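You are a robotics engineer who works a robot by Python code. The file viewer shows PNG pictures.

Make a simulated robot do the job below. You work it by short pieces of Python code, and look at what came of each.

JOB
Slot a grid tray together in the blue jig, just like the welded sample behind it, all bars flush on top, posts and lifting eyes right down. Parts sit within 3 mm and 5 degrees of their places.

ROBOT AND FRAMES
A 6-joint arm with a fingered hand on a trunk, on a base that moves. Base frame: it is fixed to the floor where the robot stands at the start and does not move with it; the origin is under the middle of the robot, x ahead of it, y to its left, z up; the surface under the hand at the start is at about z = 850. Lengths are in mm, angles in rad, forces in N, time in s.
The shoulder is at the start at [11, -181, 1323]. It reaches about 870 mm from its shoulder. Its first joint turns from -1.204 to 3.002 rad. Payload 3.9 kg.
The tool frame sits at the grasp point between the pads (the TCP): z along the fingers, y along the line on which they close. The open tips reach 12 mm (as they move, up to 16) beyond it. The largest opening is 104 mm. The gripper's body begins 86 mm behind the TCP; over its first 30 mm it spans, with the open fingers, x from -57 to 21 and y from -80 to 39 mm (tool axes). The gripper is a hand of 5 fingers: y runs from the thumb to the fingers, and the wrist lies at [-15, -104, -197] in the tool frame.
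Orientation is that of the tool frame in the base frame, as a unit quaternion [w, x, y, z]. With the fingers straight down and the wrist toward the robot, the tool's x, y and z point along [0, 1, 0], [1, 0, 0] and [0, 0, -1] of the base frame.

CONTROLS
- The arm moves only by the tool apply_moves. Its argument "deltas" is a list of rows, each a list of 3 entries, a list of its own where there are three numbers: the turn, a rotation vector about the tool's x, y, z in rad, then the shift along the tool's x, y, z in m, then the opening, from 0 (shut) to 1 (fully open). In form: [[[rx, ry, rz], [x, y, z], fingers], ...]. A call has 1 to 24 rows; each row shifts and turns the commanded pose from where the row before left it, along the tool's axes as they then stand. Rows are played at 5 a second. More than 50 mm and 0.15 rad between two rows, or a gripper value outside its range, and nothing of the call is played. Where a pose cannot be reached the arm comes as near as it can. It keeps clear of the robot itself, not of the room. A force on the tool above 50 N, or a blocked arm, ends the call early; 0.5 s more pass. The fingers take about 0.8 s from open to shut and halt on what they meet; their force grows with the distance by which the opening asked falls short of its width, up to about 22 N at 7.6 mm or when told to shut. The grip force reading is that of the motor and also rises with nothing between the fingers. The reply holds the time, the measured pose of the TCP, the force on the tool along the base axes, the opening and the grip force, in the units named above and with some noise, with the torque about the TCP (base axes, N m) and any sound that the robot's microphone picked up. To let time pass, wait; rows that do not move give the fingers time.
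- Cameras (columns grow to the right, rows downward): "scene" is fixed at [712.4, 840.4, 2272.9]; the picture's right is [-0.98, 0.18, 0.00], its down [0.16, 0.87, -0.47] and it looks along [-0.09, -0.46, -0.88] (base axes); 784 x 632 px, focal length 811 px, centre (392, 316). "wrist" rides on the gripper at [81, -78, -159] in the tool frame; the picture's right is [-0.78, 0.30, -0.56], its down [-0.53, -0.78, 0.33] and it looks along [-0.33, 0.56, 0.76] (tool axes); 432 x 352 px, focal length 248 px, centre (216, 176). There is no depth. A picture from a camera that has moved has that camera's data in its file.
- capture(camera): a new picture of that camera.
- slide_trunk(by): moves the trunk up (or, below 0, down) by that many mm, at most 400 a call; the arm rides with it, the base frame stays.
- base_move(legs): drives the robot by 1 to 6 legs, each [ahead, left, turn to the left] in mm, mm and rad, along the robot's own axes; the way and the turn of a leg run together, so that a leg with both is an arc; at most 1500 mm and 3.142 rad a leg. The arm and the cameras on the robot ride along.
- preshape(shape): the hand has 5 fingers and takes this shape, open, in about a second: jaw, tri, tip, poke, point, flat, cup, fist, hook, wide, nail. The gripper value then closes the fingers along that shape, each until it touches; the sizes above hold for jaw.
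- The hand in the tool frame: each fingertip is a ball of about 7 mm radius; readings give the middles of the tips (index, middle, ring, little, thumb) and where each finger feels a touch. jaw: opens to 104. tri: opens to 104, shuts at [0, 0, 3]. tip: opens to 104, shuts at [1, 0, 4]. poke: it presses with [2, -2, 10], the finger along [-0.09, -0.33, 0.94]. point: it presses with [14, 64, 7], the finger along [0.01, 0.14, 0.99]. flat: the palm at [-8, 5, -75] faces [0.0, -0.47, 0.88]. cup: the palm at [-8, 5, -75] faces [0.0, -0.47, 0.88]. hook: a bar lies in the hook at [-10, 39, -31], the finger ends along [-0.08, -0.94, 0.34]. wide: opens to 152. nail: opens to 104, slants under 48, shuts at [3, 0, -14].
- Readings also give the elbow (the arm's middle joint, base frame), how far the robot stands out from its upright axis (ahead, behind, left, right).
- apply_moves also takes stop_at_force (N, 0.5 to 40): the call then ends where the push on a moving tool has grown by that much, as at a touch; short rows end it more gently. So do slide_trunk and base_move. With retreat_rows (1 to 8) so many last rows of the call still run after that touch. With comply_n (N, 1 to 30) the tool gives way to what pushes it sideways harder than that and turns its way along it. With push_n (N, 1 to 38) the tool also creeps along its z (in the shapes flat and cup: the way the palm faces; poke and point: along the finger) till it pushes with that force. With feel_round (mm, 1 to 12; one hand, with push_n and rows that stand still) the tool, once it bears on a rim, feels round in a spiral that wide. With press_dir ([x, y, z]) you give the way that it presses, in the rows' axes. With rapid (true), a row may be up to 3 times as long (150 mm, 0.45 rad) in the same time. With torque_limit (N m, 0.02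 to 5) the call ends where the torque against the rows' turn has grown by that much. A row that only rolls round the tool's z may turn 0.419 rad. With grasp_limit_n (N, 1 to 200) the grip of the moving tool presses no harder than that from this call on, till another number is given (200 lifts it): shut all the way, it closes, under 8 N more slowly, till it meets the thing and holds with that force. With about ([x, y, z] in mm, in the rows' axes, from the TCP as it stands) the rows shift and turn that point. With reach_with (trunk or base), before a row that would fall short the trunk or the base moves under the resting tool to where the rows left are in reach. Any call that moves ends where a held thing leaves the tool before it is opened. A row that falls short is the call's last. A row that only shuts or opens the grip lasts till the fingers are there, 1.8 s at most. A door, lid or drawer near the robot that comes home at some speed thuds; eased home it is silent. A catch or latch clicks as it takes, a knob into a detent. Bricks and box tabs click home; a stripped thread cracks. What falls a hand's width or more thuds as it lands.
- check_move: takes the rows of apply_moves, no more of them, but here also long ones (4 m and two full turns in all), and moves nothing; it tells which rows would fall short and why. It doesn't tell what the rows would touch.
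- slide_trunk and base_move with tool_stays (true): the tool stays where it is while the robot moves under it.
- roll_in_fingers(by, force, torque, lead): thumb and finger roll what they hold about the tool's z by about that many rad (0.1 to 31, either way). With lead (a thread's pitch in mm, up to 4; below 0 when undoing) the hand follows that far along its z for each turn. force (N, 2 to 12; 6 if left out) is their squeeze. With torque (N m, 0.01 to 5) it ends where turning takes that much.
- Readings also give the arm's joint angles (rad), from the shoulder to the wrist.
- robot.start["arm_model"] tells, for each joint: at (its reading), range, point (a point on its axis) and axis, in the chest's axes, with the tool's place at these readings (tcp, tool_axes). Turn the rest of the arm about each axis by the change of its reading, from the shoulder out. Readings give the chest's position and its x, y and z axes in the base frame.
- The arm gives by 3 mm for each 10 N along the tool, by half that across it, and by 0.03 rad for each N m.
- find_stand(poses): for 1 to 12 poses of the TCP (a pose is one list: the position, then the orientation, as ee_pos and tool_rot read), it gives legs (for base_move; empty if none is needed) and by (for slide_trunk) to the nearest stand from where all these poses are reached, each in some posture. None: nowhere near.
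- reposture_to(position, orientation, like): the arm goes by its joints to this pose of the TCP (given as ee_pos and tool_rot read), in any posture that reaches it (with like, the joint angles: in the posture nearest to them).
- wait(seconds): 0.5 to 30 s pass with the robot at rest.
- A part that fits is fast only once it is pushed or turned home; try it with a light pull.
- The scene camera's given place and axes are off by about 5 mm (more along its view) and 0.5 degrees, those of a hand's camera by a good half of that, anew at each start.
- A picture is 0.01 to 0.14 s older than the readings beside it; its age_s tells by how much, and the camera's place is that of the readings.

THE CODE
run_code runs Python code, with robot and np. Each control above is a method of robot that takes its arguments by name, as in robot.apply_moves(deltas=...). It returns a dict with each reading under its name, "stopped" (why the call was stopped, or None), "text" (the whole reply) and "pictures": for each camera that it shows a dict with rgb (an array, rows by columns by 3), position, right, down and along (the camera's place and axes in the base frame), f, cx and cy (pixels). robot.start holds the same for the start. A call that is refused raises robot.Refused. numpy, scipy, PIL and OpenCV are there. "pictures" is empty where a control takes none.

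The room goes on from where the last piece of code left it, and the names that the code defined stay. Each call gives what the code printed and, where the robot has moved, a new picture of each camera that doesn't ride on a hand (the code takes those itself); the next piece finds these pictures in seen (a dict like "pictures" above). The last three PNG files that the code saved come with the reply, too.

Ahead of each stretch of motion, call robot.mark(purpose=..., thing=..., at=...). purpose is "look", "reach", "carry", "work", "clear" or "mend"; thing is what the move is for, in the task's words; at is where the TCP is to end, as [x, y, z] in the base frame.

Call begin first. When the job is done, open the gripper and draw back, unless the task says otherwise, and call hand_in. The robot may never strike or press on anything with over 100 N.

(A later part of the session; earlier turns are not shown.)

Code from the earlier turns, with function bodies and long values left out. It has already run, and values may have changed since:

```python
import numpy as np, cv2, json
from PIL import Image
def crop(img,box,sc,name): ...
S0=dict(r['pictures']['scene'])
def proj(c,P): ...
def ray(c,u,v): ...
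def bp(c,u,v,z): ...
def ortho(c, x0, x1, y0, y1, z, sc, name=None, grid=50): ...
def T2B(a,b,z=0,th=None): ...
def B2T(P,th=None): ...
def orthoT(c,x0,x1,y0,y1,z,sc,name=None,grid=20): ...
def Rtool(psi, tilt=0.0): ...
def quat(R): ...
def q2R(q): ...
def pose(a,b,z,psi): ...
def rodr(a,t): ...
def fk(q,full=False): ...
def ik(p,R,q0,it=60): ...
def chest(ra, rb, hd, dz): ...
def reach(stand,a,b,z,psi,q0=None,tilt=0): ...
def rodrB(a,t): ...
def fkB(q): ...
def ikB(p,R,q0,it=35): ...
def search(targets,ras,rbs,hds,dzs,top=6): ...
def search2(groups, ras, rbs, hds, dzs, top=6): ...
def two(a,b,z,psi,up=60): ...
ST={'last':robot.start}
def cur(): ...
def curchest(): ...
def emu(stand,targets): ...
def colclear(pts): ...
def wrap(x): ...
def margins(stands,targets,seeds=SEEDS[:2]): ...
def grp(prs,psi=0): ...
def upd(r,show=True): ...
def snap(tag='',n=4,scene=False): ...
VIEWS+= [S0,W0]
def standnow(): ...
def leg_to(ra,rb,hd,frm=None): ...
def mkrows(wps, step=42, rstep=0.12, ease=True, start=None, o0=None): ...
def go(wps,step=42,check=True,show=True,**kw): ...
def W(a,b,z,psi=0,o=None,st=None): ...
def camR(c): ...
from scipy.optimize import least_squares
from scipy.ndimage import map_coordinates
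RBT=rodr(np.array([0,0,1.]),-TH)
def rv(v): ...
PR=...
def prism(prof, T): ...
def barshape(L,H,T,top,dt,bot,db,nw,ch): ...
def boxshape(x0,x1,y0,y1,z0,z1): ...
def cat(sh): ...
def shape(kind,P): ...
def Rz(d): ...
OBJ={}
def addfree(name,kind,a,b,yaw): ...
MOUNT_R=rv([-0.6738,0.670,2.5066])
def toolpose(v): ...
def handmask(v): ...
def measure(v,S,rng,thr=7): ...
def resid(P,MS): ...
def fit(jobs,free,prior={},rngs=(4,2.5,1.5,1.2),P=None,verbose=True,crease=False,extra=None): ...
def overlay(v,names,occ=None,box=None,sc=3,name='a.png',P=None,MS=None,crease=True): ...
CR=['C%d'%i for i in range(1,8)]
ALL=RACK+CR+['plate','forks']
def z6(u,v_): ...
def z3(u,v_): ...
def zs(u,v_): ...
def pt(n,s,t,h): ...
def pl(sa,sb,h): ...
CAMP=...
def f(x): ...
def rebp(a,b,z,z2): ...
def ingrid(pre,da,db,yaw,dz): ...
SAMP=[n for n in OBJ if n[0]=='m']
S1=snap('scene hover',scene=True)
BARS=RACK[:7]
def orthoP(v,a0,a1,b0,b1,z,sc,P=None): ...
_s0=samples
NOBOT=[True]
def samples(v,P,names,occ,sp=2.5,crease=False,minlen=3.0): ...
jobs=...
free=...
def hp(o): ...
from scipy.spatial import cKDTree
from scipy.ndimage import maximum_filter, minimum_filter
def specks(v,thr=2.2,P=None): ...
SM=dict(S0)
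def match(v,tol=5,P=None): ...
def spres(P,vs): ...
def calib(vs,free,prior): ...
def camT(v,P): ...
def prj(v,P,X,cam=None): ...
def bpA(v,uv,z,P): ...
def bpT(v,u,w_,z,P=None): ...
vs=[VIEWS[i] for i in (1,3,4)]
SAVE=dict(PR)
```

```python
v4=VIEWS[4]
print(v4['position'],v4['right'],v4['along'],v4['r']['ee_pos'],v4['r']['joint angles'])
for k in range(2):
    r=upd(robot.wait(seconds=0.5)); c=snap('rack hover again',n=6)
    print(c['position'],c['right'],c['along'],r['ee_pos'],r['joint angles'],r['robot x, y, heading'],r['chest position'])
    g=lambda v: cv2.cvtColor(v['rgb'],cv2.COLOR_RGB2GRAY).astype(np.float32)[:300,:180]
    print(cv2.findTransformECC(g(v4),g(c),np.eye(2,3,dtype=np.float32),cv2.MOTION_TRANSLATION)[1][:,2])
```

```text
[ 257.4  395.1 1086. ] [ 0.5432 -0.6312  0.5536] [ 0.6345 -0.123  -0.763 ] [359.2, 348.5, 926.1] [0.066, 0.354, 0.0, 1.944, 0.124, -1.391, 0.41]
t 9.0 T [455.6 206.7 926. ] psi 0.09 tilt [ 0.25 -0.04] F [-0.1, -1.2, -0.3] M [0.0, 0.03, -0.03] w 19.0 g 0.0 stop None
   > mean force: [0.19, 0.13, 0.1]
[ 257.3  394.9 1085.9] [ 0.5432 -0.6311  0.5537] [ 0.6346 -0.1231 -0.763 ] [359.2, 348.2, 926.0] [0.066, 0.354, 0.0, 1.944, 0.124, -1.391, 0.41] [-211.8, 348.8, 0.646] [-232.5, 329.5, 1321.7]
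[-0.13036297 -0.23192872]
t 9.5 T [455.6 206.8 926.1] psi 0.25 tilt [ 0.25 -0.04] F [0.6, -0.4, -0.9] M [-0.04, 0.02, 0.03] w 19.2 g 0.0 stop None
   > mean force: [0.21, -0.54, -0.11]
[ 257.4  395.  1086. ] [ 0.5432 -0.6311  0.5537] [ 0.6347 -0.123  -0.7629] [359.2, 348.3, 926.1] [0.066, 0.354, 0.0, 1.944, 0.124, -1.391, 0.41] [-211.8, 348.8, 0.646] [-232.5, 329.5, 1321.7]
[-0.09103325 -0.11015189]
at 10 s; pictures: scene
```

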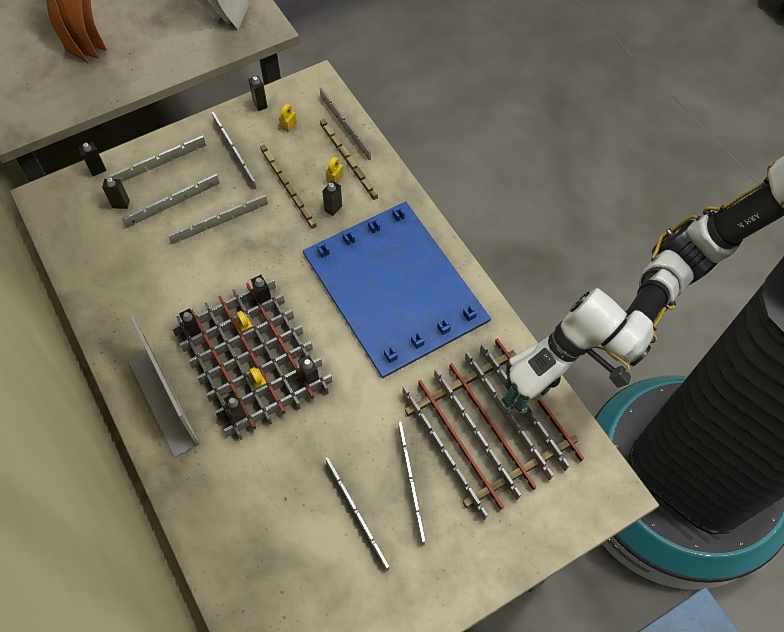

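```python
PR.update(SAVE); PR.update(wx=0,wy=0,wz=0,B1a=0,B1b=0,B1y=0)
def addown(v,g):
    v['own']=g; v['piv_'+g]=RBT@np.asarray(v['position'])
    for k in ('a','b','z','ra','rb','y'): PR[g+k]=0.
    return [g+k for k in ('a','b','z','ra','rb','y')]
own=[]
for i in (1,3,4): own+=addown(VIEWS[i],'v%d'%i)
PR.update(wrx=0,wry=0,wrz=0,sx=0,sy=0,sz=0,zt=850.)
pri={k:(0,20.) for k in own}
for ex in ([],['wf'],['wf','wk'],['wf','wk','sk','sf']):
    print('--',ex); calib(vs,own+['srx','sry','srz']+ex,pri|CAMP|{'sf':(0,2)})
    for v in vs: match(v,2.0)
    print('rms',np.sqrt(np.mean(np.minimum(spres(PR,vs)**2,1))))
```

```text
-- []
v1a=-0.98±5.70 v1b=-3.22±3.82 v1z=-4.50±0.82 v1ra=-0.16±0.05 v1rb=0.14±0.06 v1y=-0.22±0.44 v3a=0.27±2.27 v3b=-2.44±4.52 v3z=-3.33±0.37 v3ra=-0.22±0.05 v3rb=0.15±0.04 v3y=-0.21±0.44 v4a=2.23±2.54 v4b=-3.68±4.56 v4z=-3.11±0.37 v4ra=-0.16±0.06 v4rb=0.16±0.04 v4y=-0.10±0.44 srx=-0.08±0.06 sry=0.48±0.21 srz=-0.22±0.39
start 121 [0.04 0.04] [0.26 0.34]
rack high 64 [-0.01 -0.01] [0.14 0.12]
rack hover 34 [ 0.   -0.03] [0.12 0.12]
rms 0.37059489684157604
-- ['wf']
v1a=-0.56±5.81 v1b=-2.40±4.44 v1z=-4.55±0.83 v1ra=-0.17±0.06 v1rb=0.11±0.09 v1y=-0.21±0.44 v3a=0.74±2.68 v3b=-2.01±4.71 v3z=-3.23±0.45 v3ra=-0.22±0.05 v3rb=0.14±0.06 v3y=-0.19±0.44 v4a=2.77±3.01 v4b=-3.25±4.76 v4z=-3.03±0.42 v4ra=-0.17±0.07 v4rb=0.14±0.06 v4y=-0.08±0.44 srx=-0.10±0.09 sry=0.46±0.21 srz=-0.23±0.39 wf=0.10±0.25
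start 119 [0.04 0.03] [0.26 0.33]
rack high 64 [-0.01 -0.01] [0.14 0.13]
rack hover 34 [ 0.   -0.03] [0.12 0.12]
rms 0.37019364079661576
-- ['wf', 'wk']
v1a=0.81±5.83 v1b=-1.98±4.44 v1z=-6.05±1.06 v1ra=-0.24±0.07 v1rb=0.06±0.09 v1y=-0.26±0.44 v3a=2.68±2.81 v3b=-1.67±4.70 v3z=-3.98±0.55 v3ra=-0.27±0.06 v3rb=0.13±0.06 v3y=-0.23±0.44 v4a=4.72±3.13 v4b=-2.89±4.74 v4z=-3.64±0.49 v4ra=-0.22±0.07 v4rb=0.15±0.06 v4y=-0.14±0.44 srx=-0.13±0.09 sry=0.42±0.21 srz=-0.19±0.39 wf=0.02±0.25 wk=-0.28±0.12
start 119 [0.05 0.05] [0.27 0.3 ]
rack high 64 [-0.01 -0.01] [0.12 0.12]
rack hover 34 [-0.01 -0.02] [0.14 0.12]
rms 0.3668015800875149
-- ['wf', 'wk', 'sk', 'sf']
v1a=-4.98±6.69 v1b=-8.19±5.61 v1z=-20.95±6.75 v1ra=0.08±0.16 v1rb=0.15±0.11 v1y=-0.35±0.44 v3a=0.50±3.56 v3b=-16.13±8.31 v3z=-11.71±3.47 v3ra=-0.11±0.11 v3rb=0.27±0.10 v3y=-0.31±0.44 v4a=2.01±3.97 v4b=-15.95±7.80 v4z=-9.02±2.45 v4ra=-0.08±0.10 v4rb=0.28±0.10 v4y=-0.21±0.44 srx=0.11±0.16 sry=0.62±0.24 srz=-0.13±0.39 wf=-0.54±0.43 wk=-0.27±0.12 sk=0.70±0.73 sf=2.76±1.27
start 119 [0.03 0.03] [0.25 0.3 ]
rack high 64 [-0.   -0.02] [0.12 0.12]
rack hover 34 [-0.01 -0.01] [0.14 0.12]
rms 0.3583543600293466
at 10 s; pictures: none, as the robot has not moved
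```

```python
def ownprior(g,s=1.5,r=0.15): return {g+k:(0,s) for k in 'abz'}|{g+k:(0,r) for k in('ra','rb','y')}
def spx(vs):
    def f(P):
        e=spres(P,vs); return np.sign(e)*np.sqrt(2*0.16*(np.sqrt(1+(e/0.4)**2)-1))*2.5
    return f
PR.update(wf=0,wk=0,sf=0,sk=0)
OP=ownprior('v1')|ownprior('v3')|ownprior('v4')
calib(vs,own+list(CAMP)+['zt'],OP|CAMP)
# carry objects into the new frame through the scene camera
def carry(Pold):
    for n in BARS+CR+['m','j','s1','s2']:
        h={'j':8,'s1':9,'s2':9}.get(n,28); X=np.array([Pold[n+'a'],Pold[n+'b'],Pold['zt']+h]); uv=prj(S0,Pold,X); Y=bpT(S0,uv[0],uv[1],PR['zt']+h); PR[n+'a'],PR[n+'b']=Y[:2]
Pold=dict(PR); Pold.update(sx=-4.29,sy=5.59,sz=10.66,srx=.15,sry=.87,srz=.11,zt=856.19); carry(Pold)
PR.update(H=30,Hc=30,Hr=15,T=5,L=280,Lc=220,pj=40,pr=60,zr=3)
jobs=[(VIEWS[0],BARS+CR+['plate']+SAMP,ALL+SAMP),(VIEWS[1],['C1','C2','C4','C5','plate']+SAMP,ALL+SAMP),(VIEWS[3],BARS+['C6','C7','plate'],ALL),(VIEWS[4],BARS+['C6','C7','plate'],ALL)]
objf=['ja','jb','jy','ma','mb','my']+[n+k for n in BARS+CR for k in 'aby']
fit(jobs,objf+['zr'],rngs=(3,2),crease=True,verbose=False)
NOBOT[0]=False
free=own+list(CAMP)+['zt','zr','T','H','Hr','Hc','L','Lc','nw','pj','pr','jA','jB','jt']+objf
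MS=fit(jobs,free,OP|CAMP|{'jt':(8,2),'zr':(2,3)},rngs=(1.5,1.2,1.0),crease=True,extra=spx(vs))
overlay(VIEWS[4],ALL+SAMP,name='a.png',box=(0,0,320,352),sc=5);
```

```text
v1a=-0.42±1.31 v1b=0.45±1.31 v1z=-1.05±1.02 v1ra=-0.02±0.09 v1rb=-0.02±0.09 v1y=-0.04±0.09 v3a=-0.75±1.02 v3b=0.16±1.05 v3z=0.33±0.91 v3ra=-0.03±0.09 v3rb=0.03±0.09 v3y=-0.03±0.09 v4a=1.30±0.98 v4b=-0.77±1.01 v4z=0.66±1.00 v4ra=0.00±0.09 v4rb=0.02±0.09 v4y=0.06±0.09 wx=0.90±2.57 wy=0.79±2.48 wz=0.58±2.70 wrx=-0.17±0.12 wry=0.08±0.10 wrz=-0.11±0.14 sx=3.03±3.50 sy=0.62±3.05 sz=-1.33±4.14 srx=-0.05±0.05 sry=0.43±0.09 srz=-0.35±0.15 zt=854.12±3.27
start 119 [0.04 0.04] [0.26 0.32]
rack high 64 [-0.01 -0.02] [0.13 0.12]
rack hover 34 [-0.01 -0.02] [0.12 0.11]
n 5852 mad 0.123 v1a=-7.38±1.13 v1b=0.05±1.29 v1z=1.40±1.00 v1ra=0.24±0.07 v1rb=0.88±0.06 v1y=-0.13±0.08 v3a=3.00±0.94 v3b=0.94±1.01 v3z=-0.33±0.87 v3ra=0.17±0.07 v3rb=0.43±0.06 v3y=-0.12±0.08 v4a=3.68±0.93 v4b=1.27±0.97 v4z=0.28±0.96 v4ra=0.14±0.07 v4rb=0.39±0.06 v4y=-0.05±0.08 wx=6.70±2.45 wy=5.74±2.41 wz=-1.94±2.60 wrx=-0.83±0.08 wry=0.76±0.06 wrz=1.23±0.09 sx=-20.65±2.91 sy=3.10±2.56 sz=13.22±3.98 srx=0.55±0.02 sry=1.63±0.03 srz=1.04±0.08 zt=858.40±3.06 zr=6.55±0.17 T=4.92±0.06 H=28.74±0.17 Hr=14.79±0.17 Hc=29.01±0.16 L=276.45±0.85 Lc=216.76±0.86 nw=6.05±0.17 pj=39.56±0.12 pr=59.24±0.19 jA=247.81±0.77 jB=326.38±0.95 jt=10.22±0.27 ja=501.29±2.52 jb=-157.93±2.68 jy=-1.50±0.11 ma=823.44±2.87 mb=-160.05±2.85 my=-1.49±0.10 R3a=406.68±2.49 R3b=191.35±2.62 R3y=86.82±0.11 G4a=443.36±2.51 G4b=190.21±2.49 G4y=88.43±0.10 G3a=477.83±2.53 G3b=189.30±2.50 G3y=88.37±0.11 R2a=512.38±2.55 R2b=188.39±2.52 R2y=88.32±0.11 G2a=546.96±2.58 G2b=187.46±2.53 G2y=88.36±0.12 R1a=581.44±2.61 R1b=186.62±2.55 R1y=88.31±0.11 G1a=615.92±2.65 G1b=185.65±2.55 G1y=88.37±0.14 C1a=731.57±2.90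 C1b=-478.82±3.25 C1y=-3.06±0.22 C2a=795.03±2.98 C2b=-573.18±3.46 C2y=1.18±0.24 C3a=772.07±3.07 C3b=-687.31±3.67 C3y=-0.54±0.26 C4a=622.36±2.75 C4b=-628.32±4.59 C4y=87.25±0.29 C5a=376.09±2.59 C5b=-568.54±3.60 C5y=90.03±0.27 C6a=803.74±2.89 C6b=199.02±2.65 C6y=87.85±0.17 C7a=694.21±2.75 C7b=202.46±2.60 C7y=68.31±0.16
at 10 s; pictures: a.png
```

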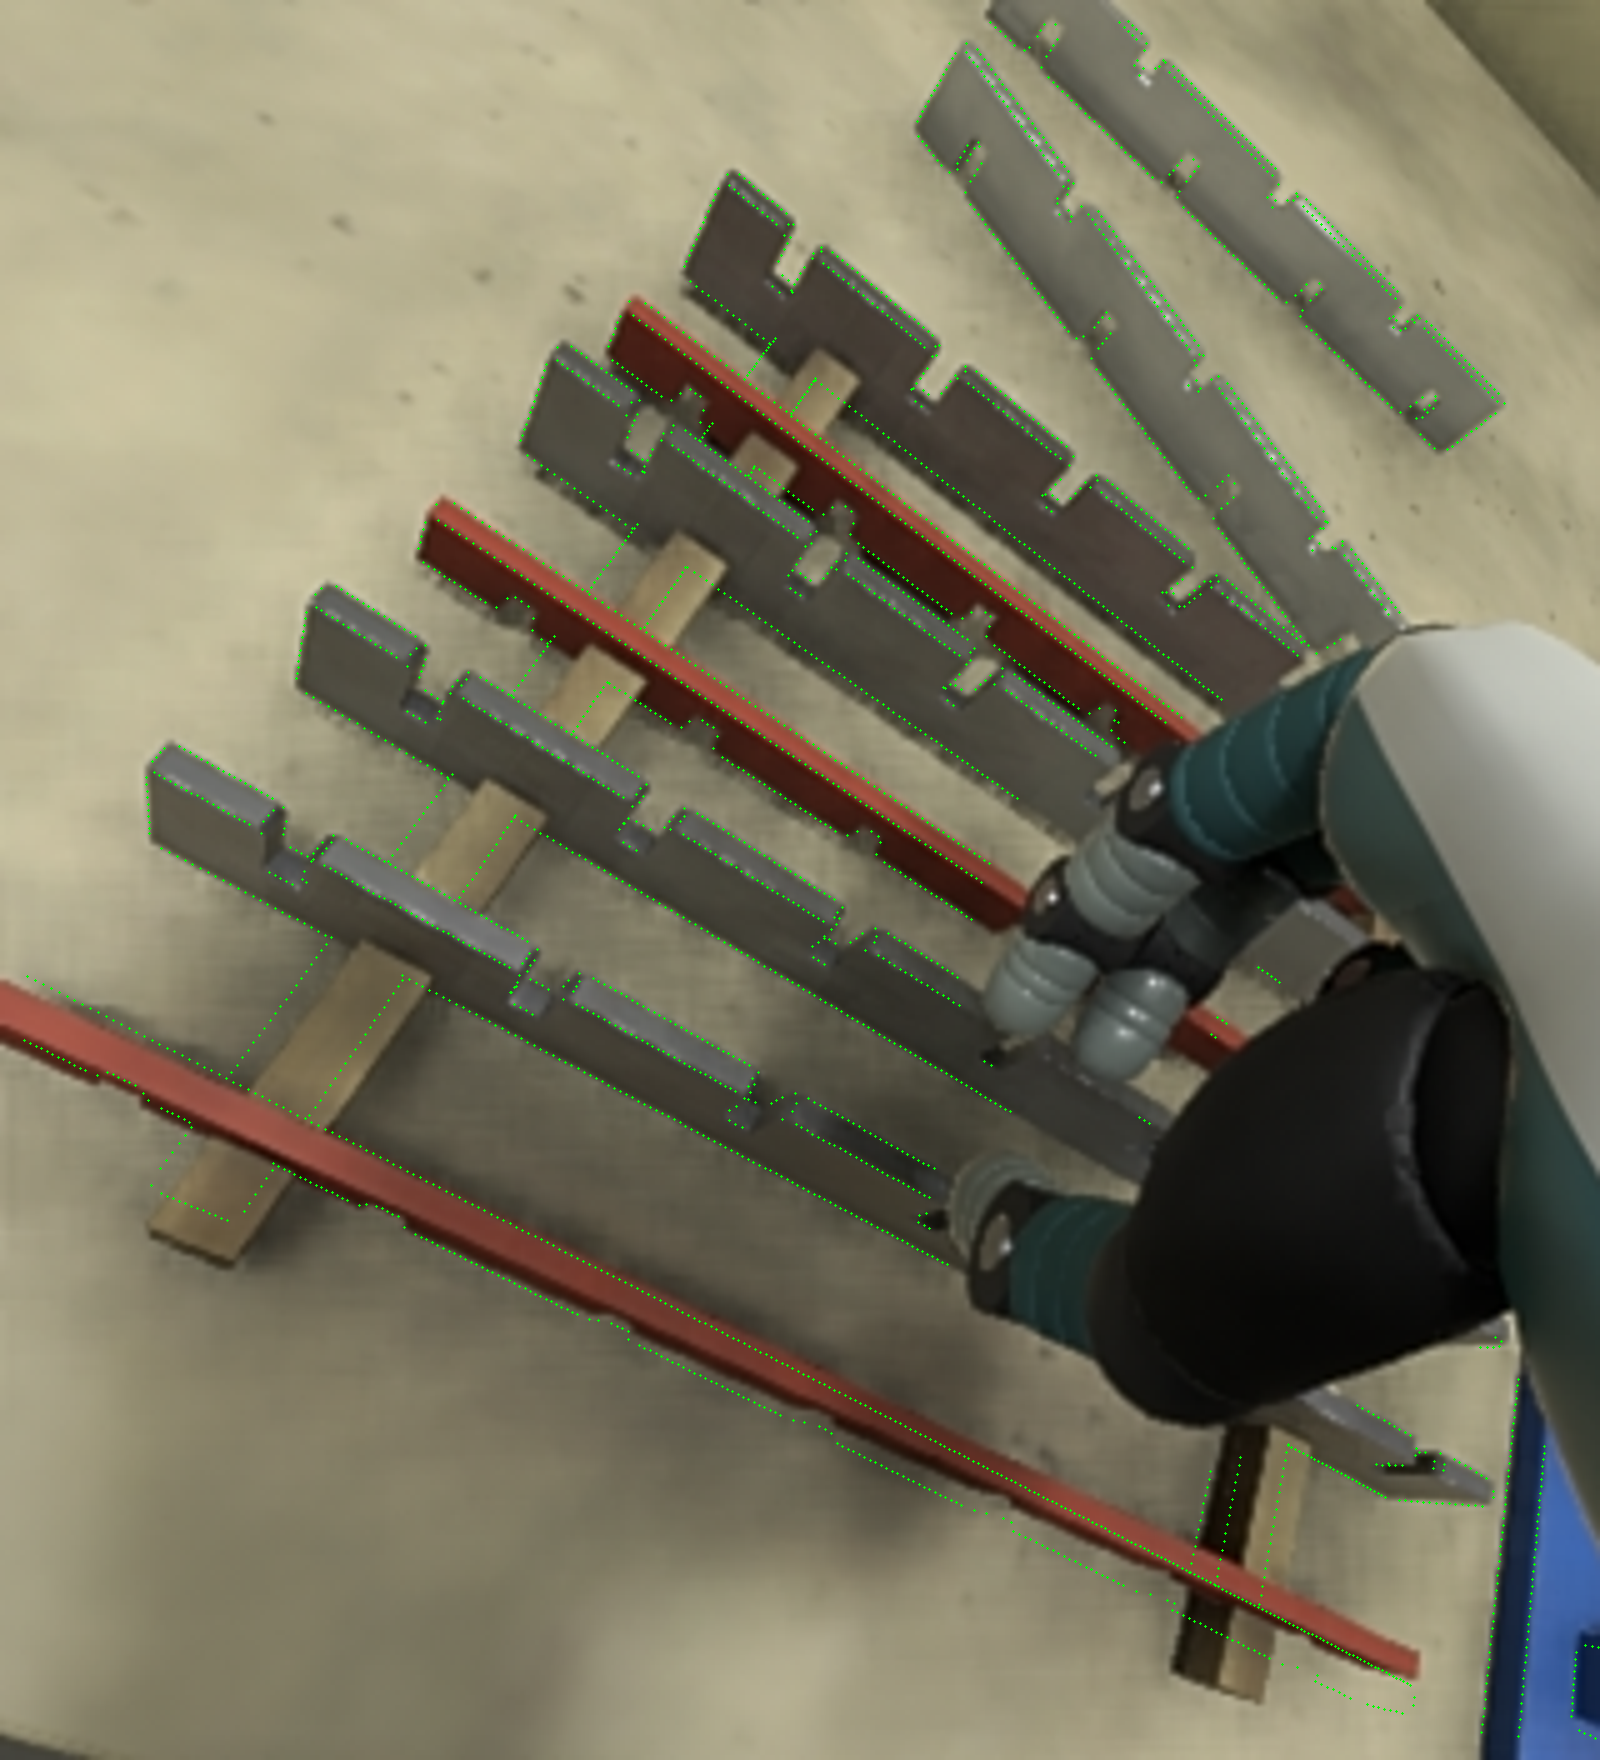

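```python
Pold=dict(PR)
for k in own+list(CAMP): PR[k]=0.
PR['zt']=853.
calib(vs,own+list(CAMP)+['zt'],OP|CAMP)
carry(Pold)
for n in BARS: PR[n+'y']=89.6
PR['R3a']=PR['G4a']-35; PR['R3b']=PR['G4b']
for n in CR+['j','m']: PR[n+'y']+=1.3
PR.update(H=29,Hc=29,Hr=15,T=5,L=280,Lc=220,pj=40,pr=60,zr=4)
jw=[(VIEWS[3],BARS+['C6','C7'],ALL),(VIEWS[4],BARS+['C6','C7'],ALL)]
bf=[n+k for n in BARS+['C6','C7'] for k in 'aby']
fit([(VIEWS[0],BARS+['C6','C7'],ALL)],bf,rngs=(2,1.5),crease=True); 
Sfit=dict(PR)
fit(jw,bf+['zr'],rngs=(3.5,2.5,2),crease=True,verbose=False)
MS=fit(jw,bf+['zr','T','H','Hr','Hc','L','Lc','nw','pj','pr'],rngs=(1.5,1.2,1.0),crease=True)
overlay(VIEWS[4],ALL+SAMP,name='a.png',box=(0,0,320,352),sc=5);overlay(VIEWS[0],ALL,box=(310,320,600,590),sc=5,name='c.png');
```

```text
v1a=-0.42±1.31 v1b=0.45±1.31 v1z=-1.05±1.02 v1ra=-0.02±0.09 v1rb=-0.02±0.09 v1y=-0.04±0.09 v3a=-0.76±1.02 v3b=0.16±1.05 v3z=0.33±0.91 v3ra=-0.03±0.09 v3rb=0.03±0.09 v3y=-0.03±0.09 v4a=1.30±0.98 v4b=-0.77±1.01 v4z=0.66±1.00 v4ra=0.00±0.09 v4rb=0.02±0.09 v4y=0.06±0.09 wx=0.90±2.57 wy=0.79±2.48 wz=0.58±2.70 wrx=-0.17±0.12 wry=0.08±0.10 wrz=-0.11±0.14 sx=3.03±3.50 sy=0.62±3.05 sz=-1.33±4.14 srx=-0.05±0.05 sry=0.43±0.09 srz=-0.35±0.15 zt=854.12±3.27
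start 119 [0.04 0.04] [0.26 0.32]
rack high 64 [-0.01 -0.02] [0.13 0.12]
rack hover 34 [-0.01 -0.02] [0.12 0.11]
n 1070 mad 0.07 R3a=412.23±0.14 R3b=194.65±1.42 R3y=90.16±0.10 G4a=447.14±0.15 G4b=194.68±1.48 G4y=90.16±0.11 G3a=481.94±0.15 G3b=194.96±1.45 G3y=90.16±0.11 R2a=516.74±0.13 R2b=196.73±2.33 R2y=90.18±0.10 G2a=551.65±0.15 G2b=195.27±1.44 G2y=90.17±0.11 R1a=586.37±0.17 R1b=195.60±2.60 R1y=90.20±0.13 G1a=621.36±0.22 G1b=195.50±1.60 G1y=90.12±0.16 C6a=810.27±0.21 C6b=213.94±2.36 C6y=89.70±0.18 C7a=699.44±1.24 C7b=215.13±3.25 C7y=70.06±0.20
n 2444 mad 0.089 R3a=413.16±0.07 R3b=195.58±0.74 R3y=90.23±0.04 G4a=447.97±0.11 G4b=195.45±0.24 G4y=90.22±0.04 G3a=482.84±0.19 G3b=195.60±0.25 G3y=90.24±0.08 R2a=517.70±0.21 R2b=195.75±0.36 R2y=90.17±0.08 G2a=552.43±0.26 G2b=195.81±0.25 G2y=90.23±0.12 R1a=587.41±0.34 R1b=196.00±0.33 R1y=90.17±0.13 G1a=621.96±0.37 G1b=196.09±0.26 G1y=90.21±0.15 C6a=810.84±0.30 C6b=215.09±0.31 C6y=89.70±0.24 C7a=700.33±0.27 C7b=215.20±0.33 C7y=70.25±0.20 zr=6.31±0.36 T=5.01±0.06 H=28.87±0.19 Hr=14.72±0.22 Hc=29.14±0.19 L=278.36±0.54 Lc=218.26±0.76 nw=6.09±0.18 pj=39.83±0.09 pr=59.71±0.26
at 10 s; pictures: a.png, c.png
```

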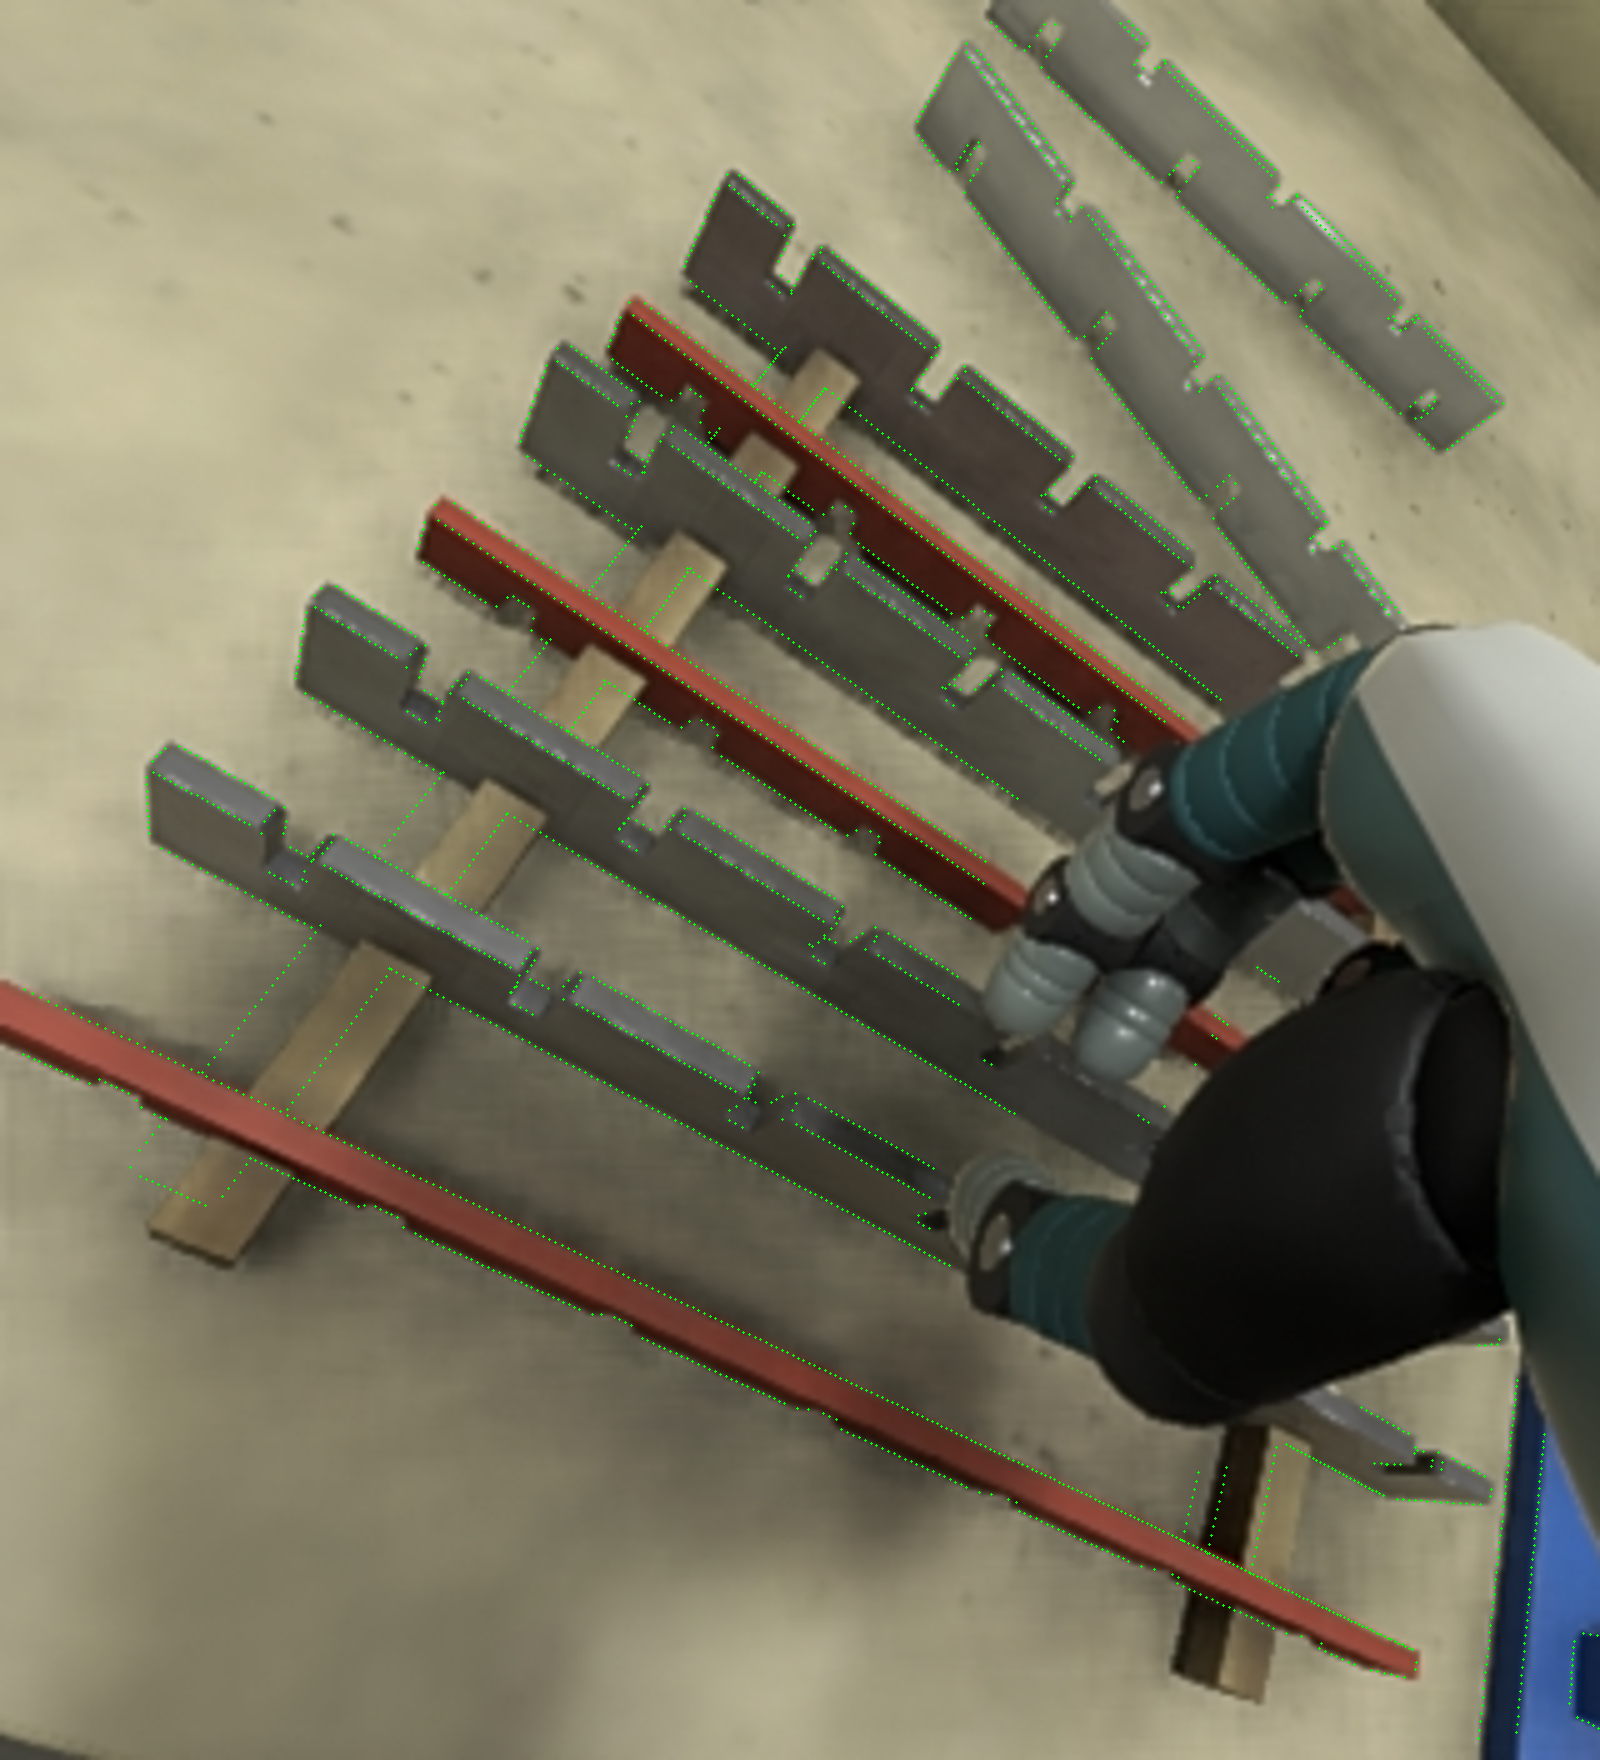

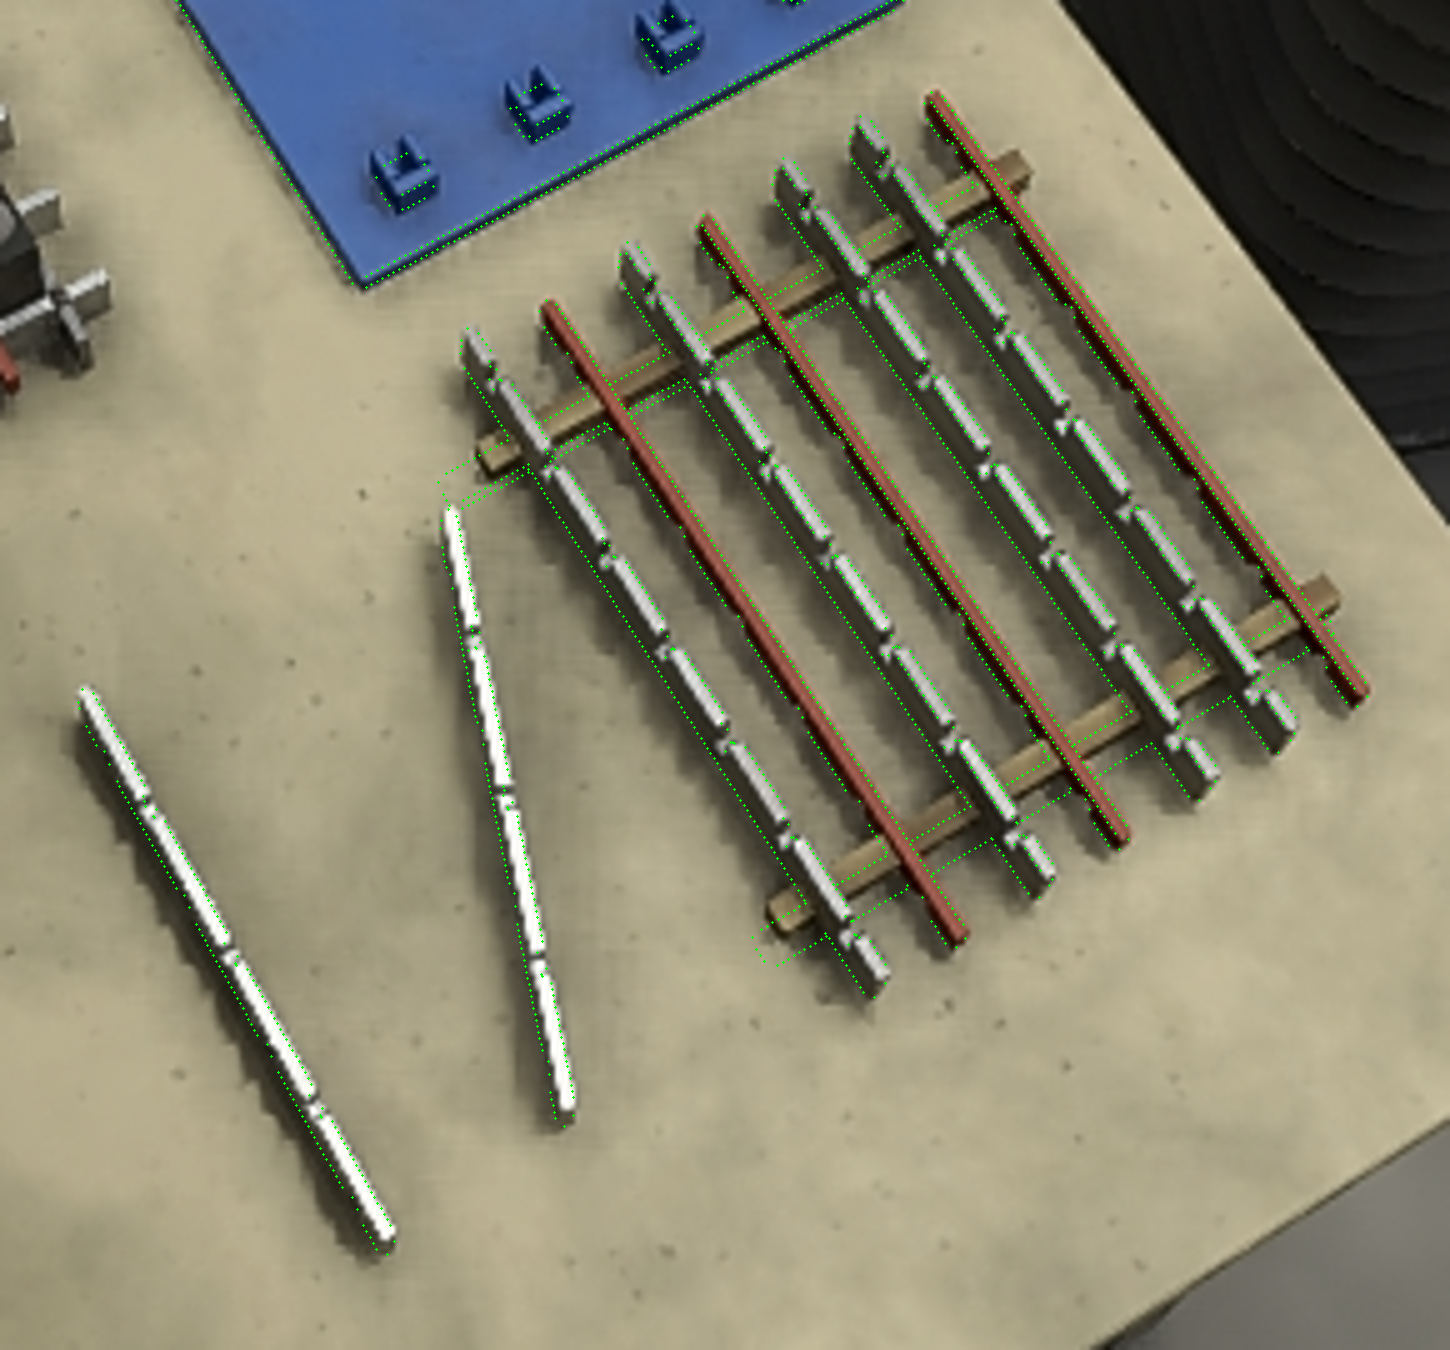

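```python
Pold=dict(PR); Hs0=camT(S0,PR)[0][2]-PR['zt']; HS=Hs0*1.005
def calib(vs,free,prior,show=True):
    x0=np.array([PR[k] for k in free],float)
    def f(x):
        P=dict(PR);P.update(zip(free,x))
        return np.r_[spx(vs)(P),[(P[k]-prior[k][0])/prior[k][1] for k in free if k in prior],(camT(S0,P)[0][2]-P['zt']-HS)/0.3]
    s=least_squares(f,x0,x_scale='jac'); PR.update(zip(free,s.x)); sd=np.sqrt(np.diag(np.linalg.pinv(s.jac.T@s.jac)))
    if show:
        print(' '.join(f'{k}={PR[k]:.2f}±{e:.2f}' for k,e in zip(free,sd)))
        for v in vs:
            e=spres(PR,[v]).reshape(-1,2) if len(v['mt'][0]) else np.zeros((1,2)); print(v['tag'],len(v['mt'][0]),np.median(e,0).round(2),np.median(np.abs(e),0).round(2))
calib(vs,own+list(CAMP)+['zt'],OP|CAMP); carry(Pold)
PR.update(pj=40.,pr=60.,L=280.,Lc=220.)
fit(jw,bf+['zr'],rngs=(2,),crease=True,verbose=False)
MS=fit(jw,bf+['zr','T','H','Hr','Hc','L','Lc','nw'],rngs=(1.5,1.2,1.0),crease=True)
fit([(VIEWS[0],['s1','s2'],ALL)],['s1a','s1b','s2a','s2b'],rngs=(6,4,2),verbose=False)
def tipsoverlay(v,mp,name):
    box=(170,150,260,275); sc=10
    im=np.array(Image.fromarray(v['rgb']).crop(box).resize(((box[2]-box[0])*sc,(box[3]-box[1])*sc),Image.BICUBIC))
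    Rm=MOUNT_R@rv(np.radians([PR['wrx'],PR['wry'],PR['wrz']]))
    for t in np.array(v['r']['fingertips'])[[0,1,4]]:
        d=(t-mp)@Rm; u=(np.array([216,176])+248.1*d[:2]/d[2]-box[:2])*sc
        cv2.circle(im,(int(u[0]),int(u[1])),int(7*248.1/np.linalg.norm(d)*sc),(0,255,0),1); cv2.circle(im,(int(u[0]),int(u[1])),2,(0,255,0),-1)
    Image.fromarray(im).save(name)
v=VIEWS[-1]; print(v['tag'],v['r']['fingertips'])
tipsoverlay(v,np.array([81,-78,-159.]),'a.png')
```

```text
v1a=-0.19±1.31 v1b=-0.73±1.09 v1z=-0.46±0.95 v1ra=-0.04±0.09 v1rb=-0.03±0.09 v1y=-0.05±0.09 v3a=-0.94±1.01 v3b=0.80±0.98 v3z=0.14±0.90 v3ra=-0.03±0.09 v3rb=0.04±0.09 v3y=-0.03±0.09 v4a=1.09±0.97 v4b=-0.33±0.98 v4z=0.00±0.91 v4ra=0.01±0.09 v4rb=0.03±0.09 v4y=0.07±0.09 wx=0.42±2.55 wy=0.37±2.46 wz=1.80±2.60 wrx=-0.16±0.12 wry=0.09±0.10 wrz=-0.11±0.14 sx=1.45±3.37 sy=1.05±3.05 sz=-6.36±2.80 srx=-0.08±0.05 sry=0.42±0.09 srz=-0.35±0.15 zt=851.29±2.79
start 119 [0.03 0.04] [0.26 0.34]
rack high 64 [-0.01 -0.02] [0.13 0.11]
rack hover 34 [-0.   -0.02] [0.13 0.11]
n 2445 mad 0.09 R3a=414.01±0.07 R3b=195.82±0.76 R3y=90.24±0.04 G4a=448.98±0.10 G4b=195.73±0.16 G4y=90.22±0.04 G3a=484.01±0.17 G3b=195.88±0.16 G3y=90.25±0.08 R2a=519.04±0.19 R2b=196.04±0.30 R2y=90.18±0.08 G2a=553.93±0.23 G2b=196.09±0.17 G2y=90.23±0.12 R1a=589.09±0.32 R1b=196.28±0.28 R1y=90.18±0.13 G1a=623.79±0.33 G1b=196.37±0.19 G1y=90.21±0.15 C6a=813.60±0.30 C6b=215.44±0.31 C6y=89.71±0.24 C7a=702.55±0.27 C7b=215.55±0.32 C7y=70.26±0.20 zr=6.36±0.31 T=5.04±0.06 H=29.01±0.19 Hr=14.78±0.22 Hc=29.28±0.19 L=279.60±0.33 Lc=219.31±0.75 nw=6.13±0.18
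rack hover again [[9.6, 18.0, 4.9], [-8.7, 17.0, 4.3], [-24.9, -7.2, -55.3], [-37.9, -7.8, -60.1], [-0.1, -17.6, 3.9]]
at 10 s; pictures: a.png
```

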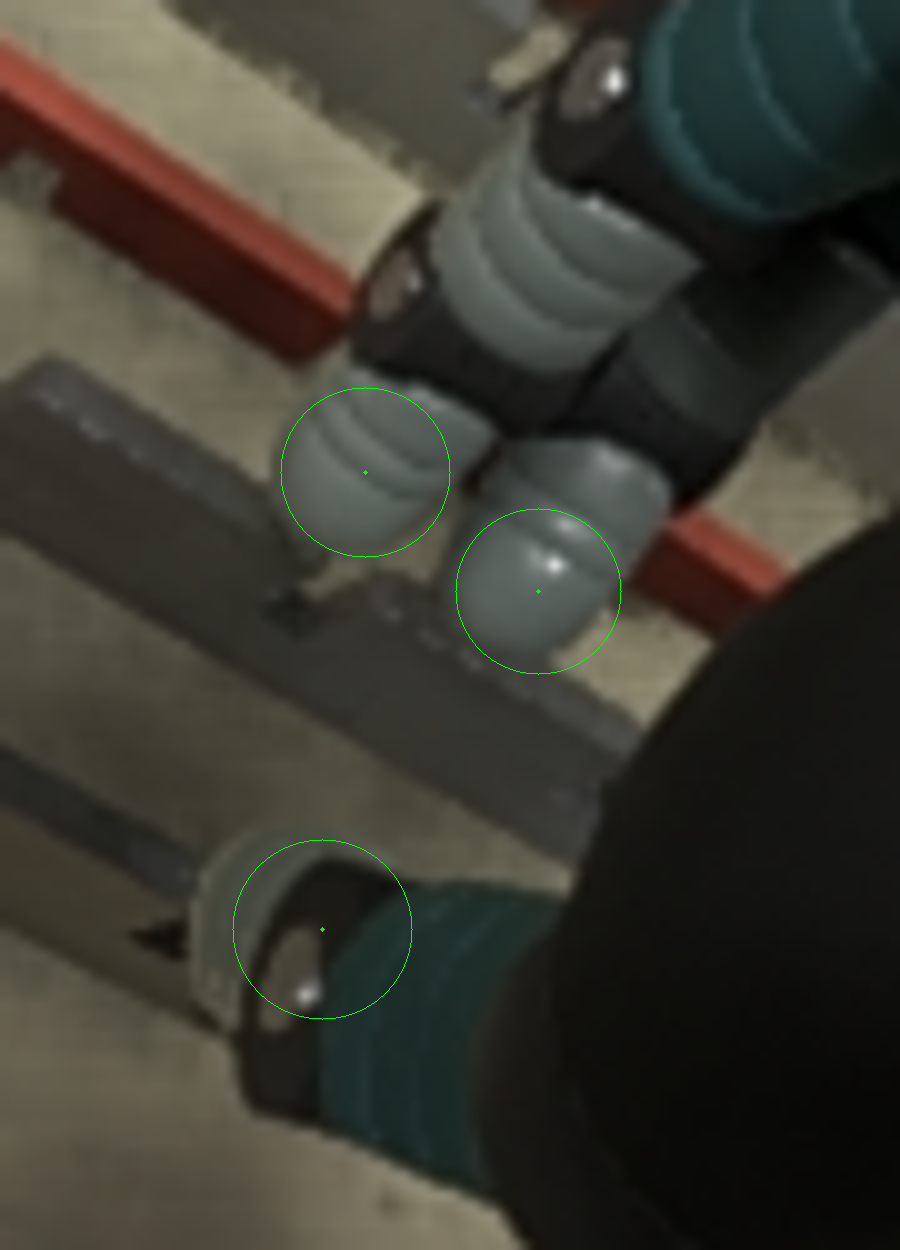

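```python
MP=np.array([79.8,-78.2,-158.5])
def toolT(v,P=None):
    P=PR if P is None else P
    p,R=camT(v,P); U,_,Vt=np.linalg.svd(R); R=U@Vt
    Rm=MOUNT_R@rv(np.radians([P['wrx'],P['wry'],P['wrz']])); Rt=R@Rm.T
    return p-Rt@MP,Rt
def RT(psi): return RBT@Rtool(np.radians(psi))
def desc(p,R): return f"p={np.round(p,2)} psi={np.degrees(np.arctan2(R[1,1],R[0,1])):.2f} tilt(x,y up)={np.degrees(R[2,:2]).round(2)}"
def loc(v,names=(),occ=None,usesp=True,show=True,rngs=(3,2,1.2),s=2.0):
    g='v%d'%[id(x) for x in VIEWS].index(id(v)); fr=addown(v,g); pri=ownprior(g,s,0.2)
    ex=None; n=0
    if usesp:
        specks(v)
        if len(v['sp'])>=3:
            match(v,5)
            if len(v['mt'][0])>=4:
                for it in range(2):
                    calib([v],fr,pri,show=False); match(v,1.5)
                n=len(v['mt'][0])
                if n>=3: ex=spx([v])
    if names: fit([(v,list(names),list(occ or names))],fr,pri,rngs=rngs,crease=True,extra=ex,verbose=False)
    p,R=toolT(v); ST['est']=(p,R); ST['estv']=v
    if show: print('loc',g,'specks',n,'own',np.round([PR[k] for k in fr],2),desc(p,R))
    return p,R
def goT(wps,step=42,show=True,check=True,**kw):
    # waypoints (p_table,R_table,open[,step]) relative to the estimated pose
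    rows=mkrows(wps,step,start=ST['est'])
    for i in range(0,len(rows),24):
        ch=rows[i:i+24]
        if check:
            t=robot.check_move(deltas=ch)['text']
            if not t.startswith('every row'): print('CHECK',t); return None
        r=upd(robot.apply_moves(deltas=ch,**kw),show); ST['open']=ch[-1][2]
        if r['stopped']: break
    if r['stopped']:
        p,R=cur(); ST['est']=(RBT@p,RBT@R)
    else: ST['est']=(np.array(wps[-1][0],float),wps[-1][1])
    return r
def grip(o,n=1,show=True,**kw):
    r=upd(robot.apply_moves(deltas=[[[0,0,0],[0,0,0],o]]*n,**kw),show); ST['open']=o; return r
v=VIEWS[-1]; loc(v,BARS+['C6','C7'],ALL)
top=PR['zt']+PR['zr']+PR['H']; print(top)
tgt=np.array([PR['G4a'],PR['G4b'],top-11+3.5]); Rg=RT(PR['G4y']-90)
robot.mark(purpose='reach',thing='grey long bar in the rack',at=T2B(*tgt).tolist())
r=goT([(tgt+[0,0,22],Rg,0.15,15),(tgt,Rg,0.15,8)])
v=snap('G4 at grasp'); loc(v,BARS,ALL); print(tgt,r['fingertips'])
overlay(v,BARS,ALL,box=(0,0,330,352),sc=4);
```

```text
loc v7 specks 35 own [ 1.09 -0.16  0.06 -0.01  0.05  0.04] p=[455.84 204.91 925.96] psi=0.20 tilt(x,y up)=[ 0.22 -0.02]
886.6490693160067
t 11.0 T [448.1 197.5 879.3] psi 0.09 tilt [0.16 0.03] F [-1.8, -0.4, 2.3] M [-0.01, -0.08, 0.0] w 14.9 g 0.1 stop None
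   > touch: [-, [-8.2, 38.0, -6.7], -, -, -]
   > joints allow a turn about the tool's z of: [1.92, -2.094]
loc v8 specks 7 own [ 1.29 -0.79  0.31  0.09 -0.    0.06] p=[448.52 196.79 878.27] psi=0.18 tilt(x,y up)=[0.21 0.16]
[448.98164267 195.72911223 879.14906932] [[9.0, 15.8, 4.2], [-9.0, 12.7, 2.8], [-24.2, -6.8, -55.6], [-36.2, -8.0, -62.8], [-0.5, -14.1, 3.2]]
at 11 s; pictures: scene, a.png
```

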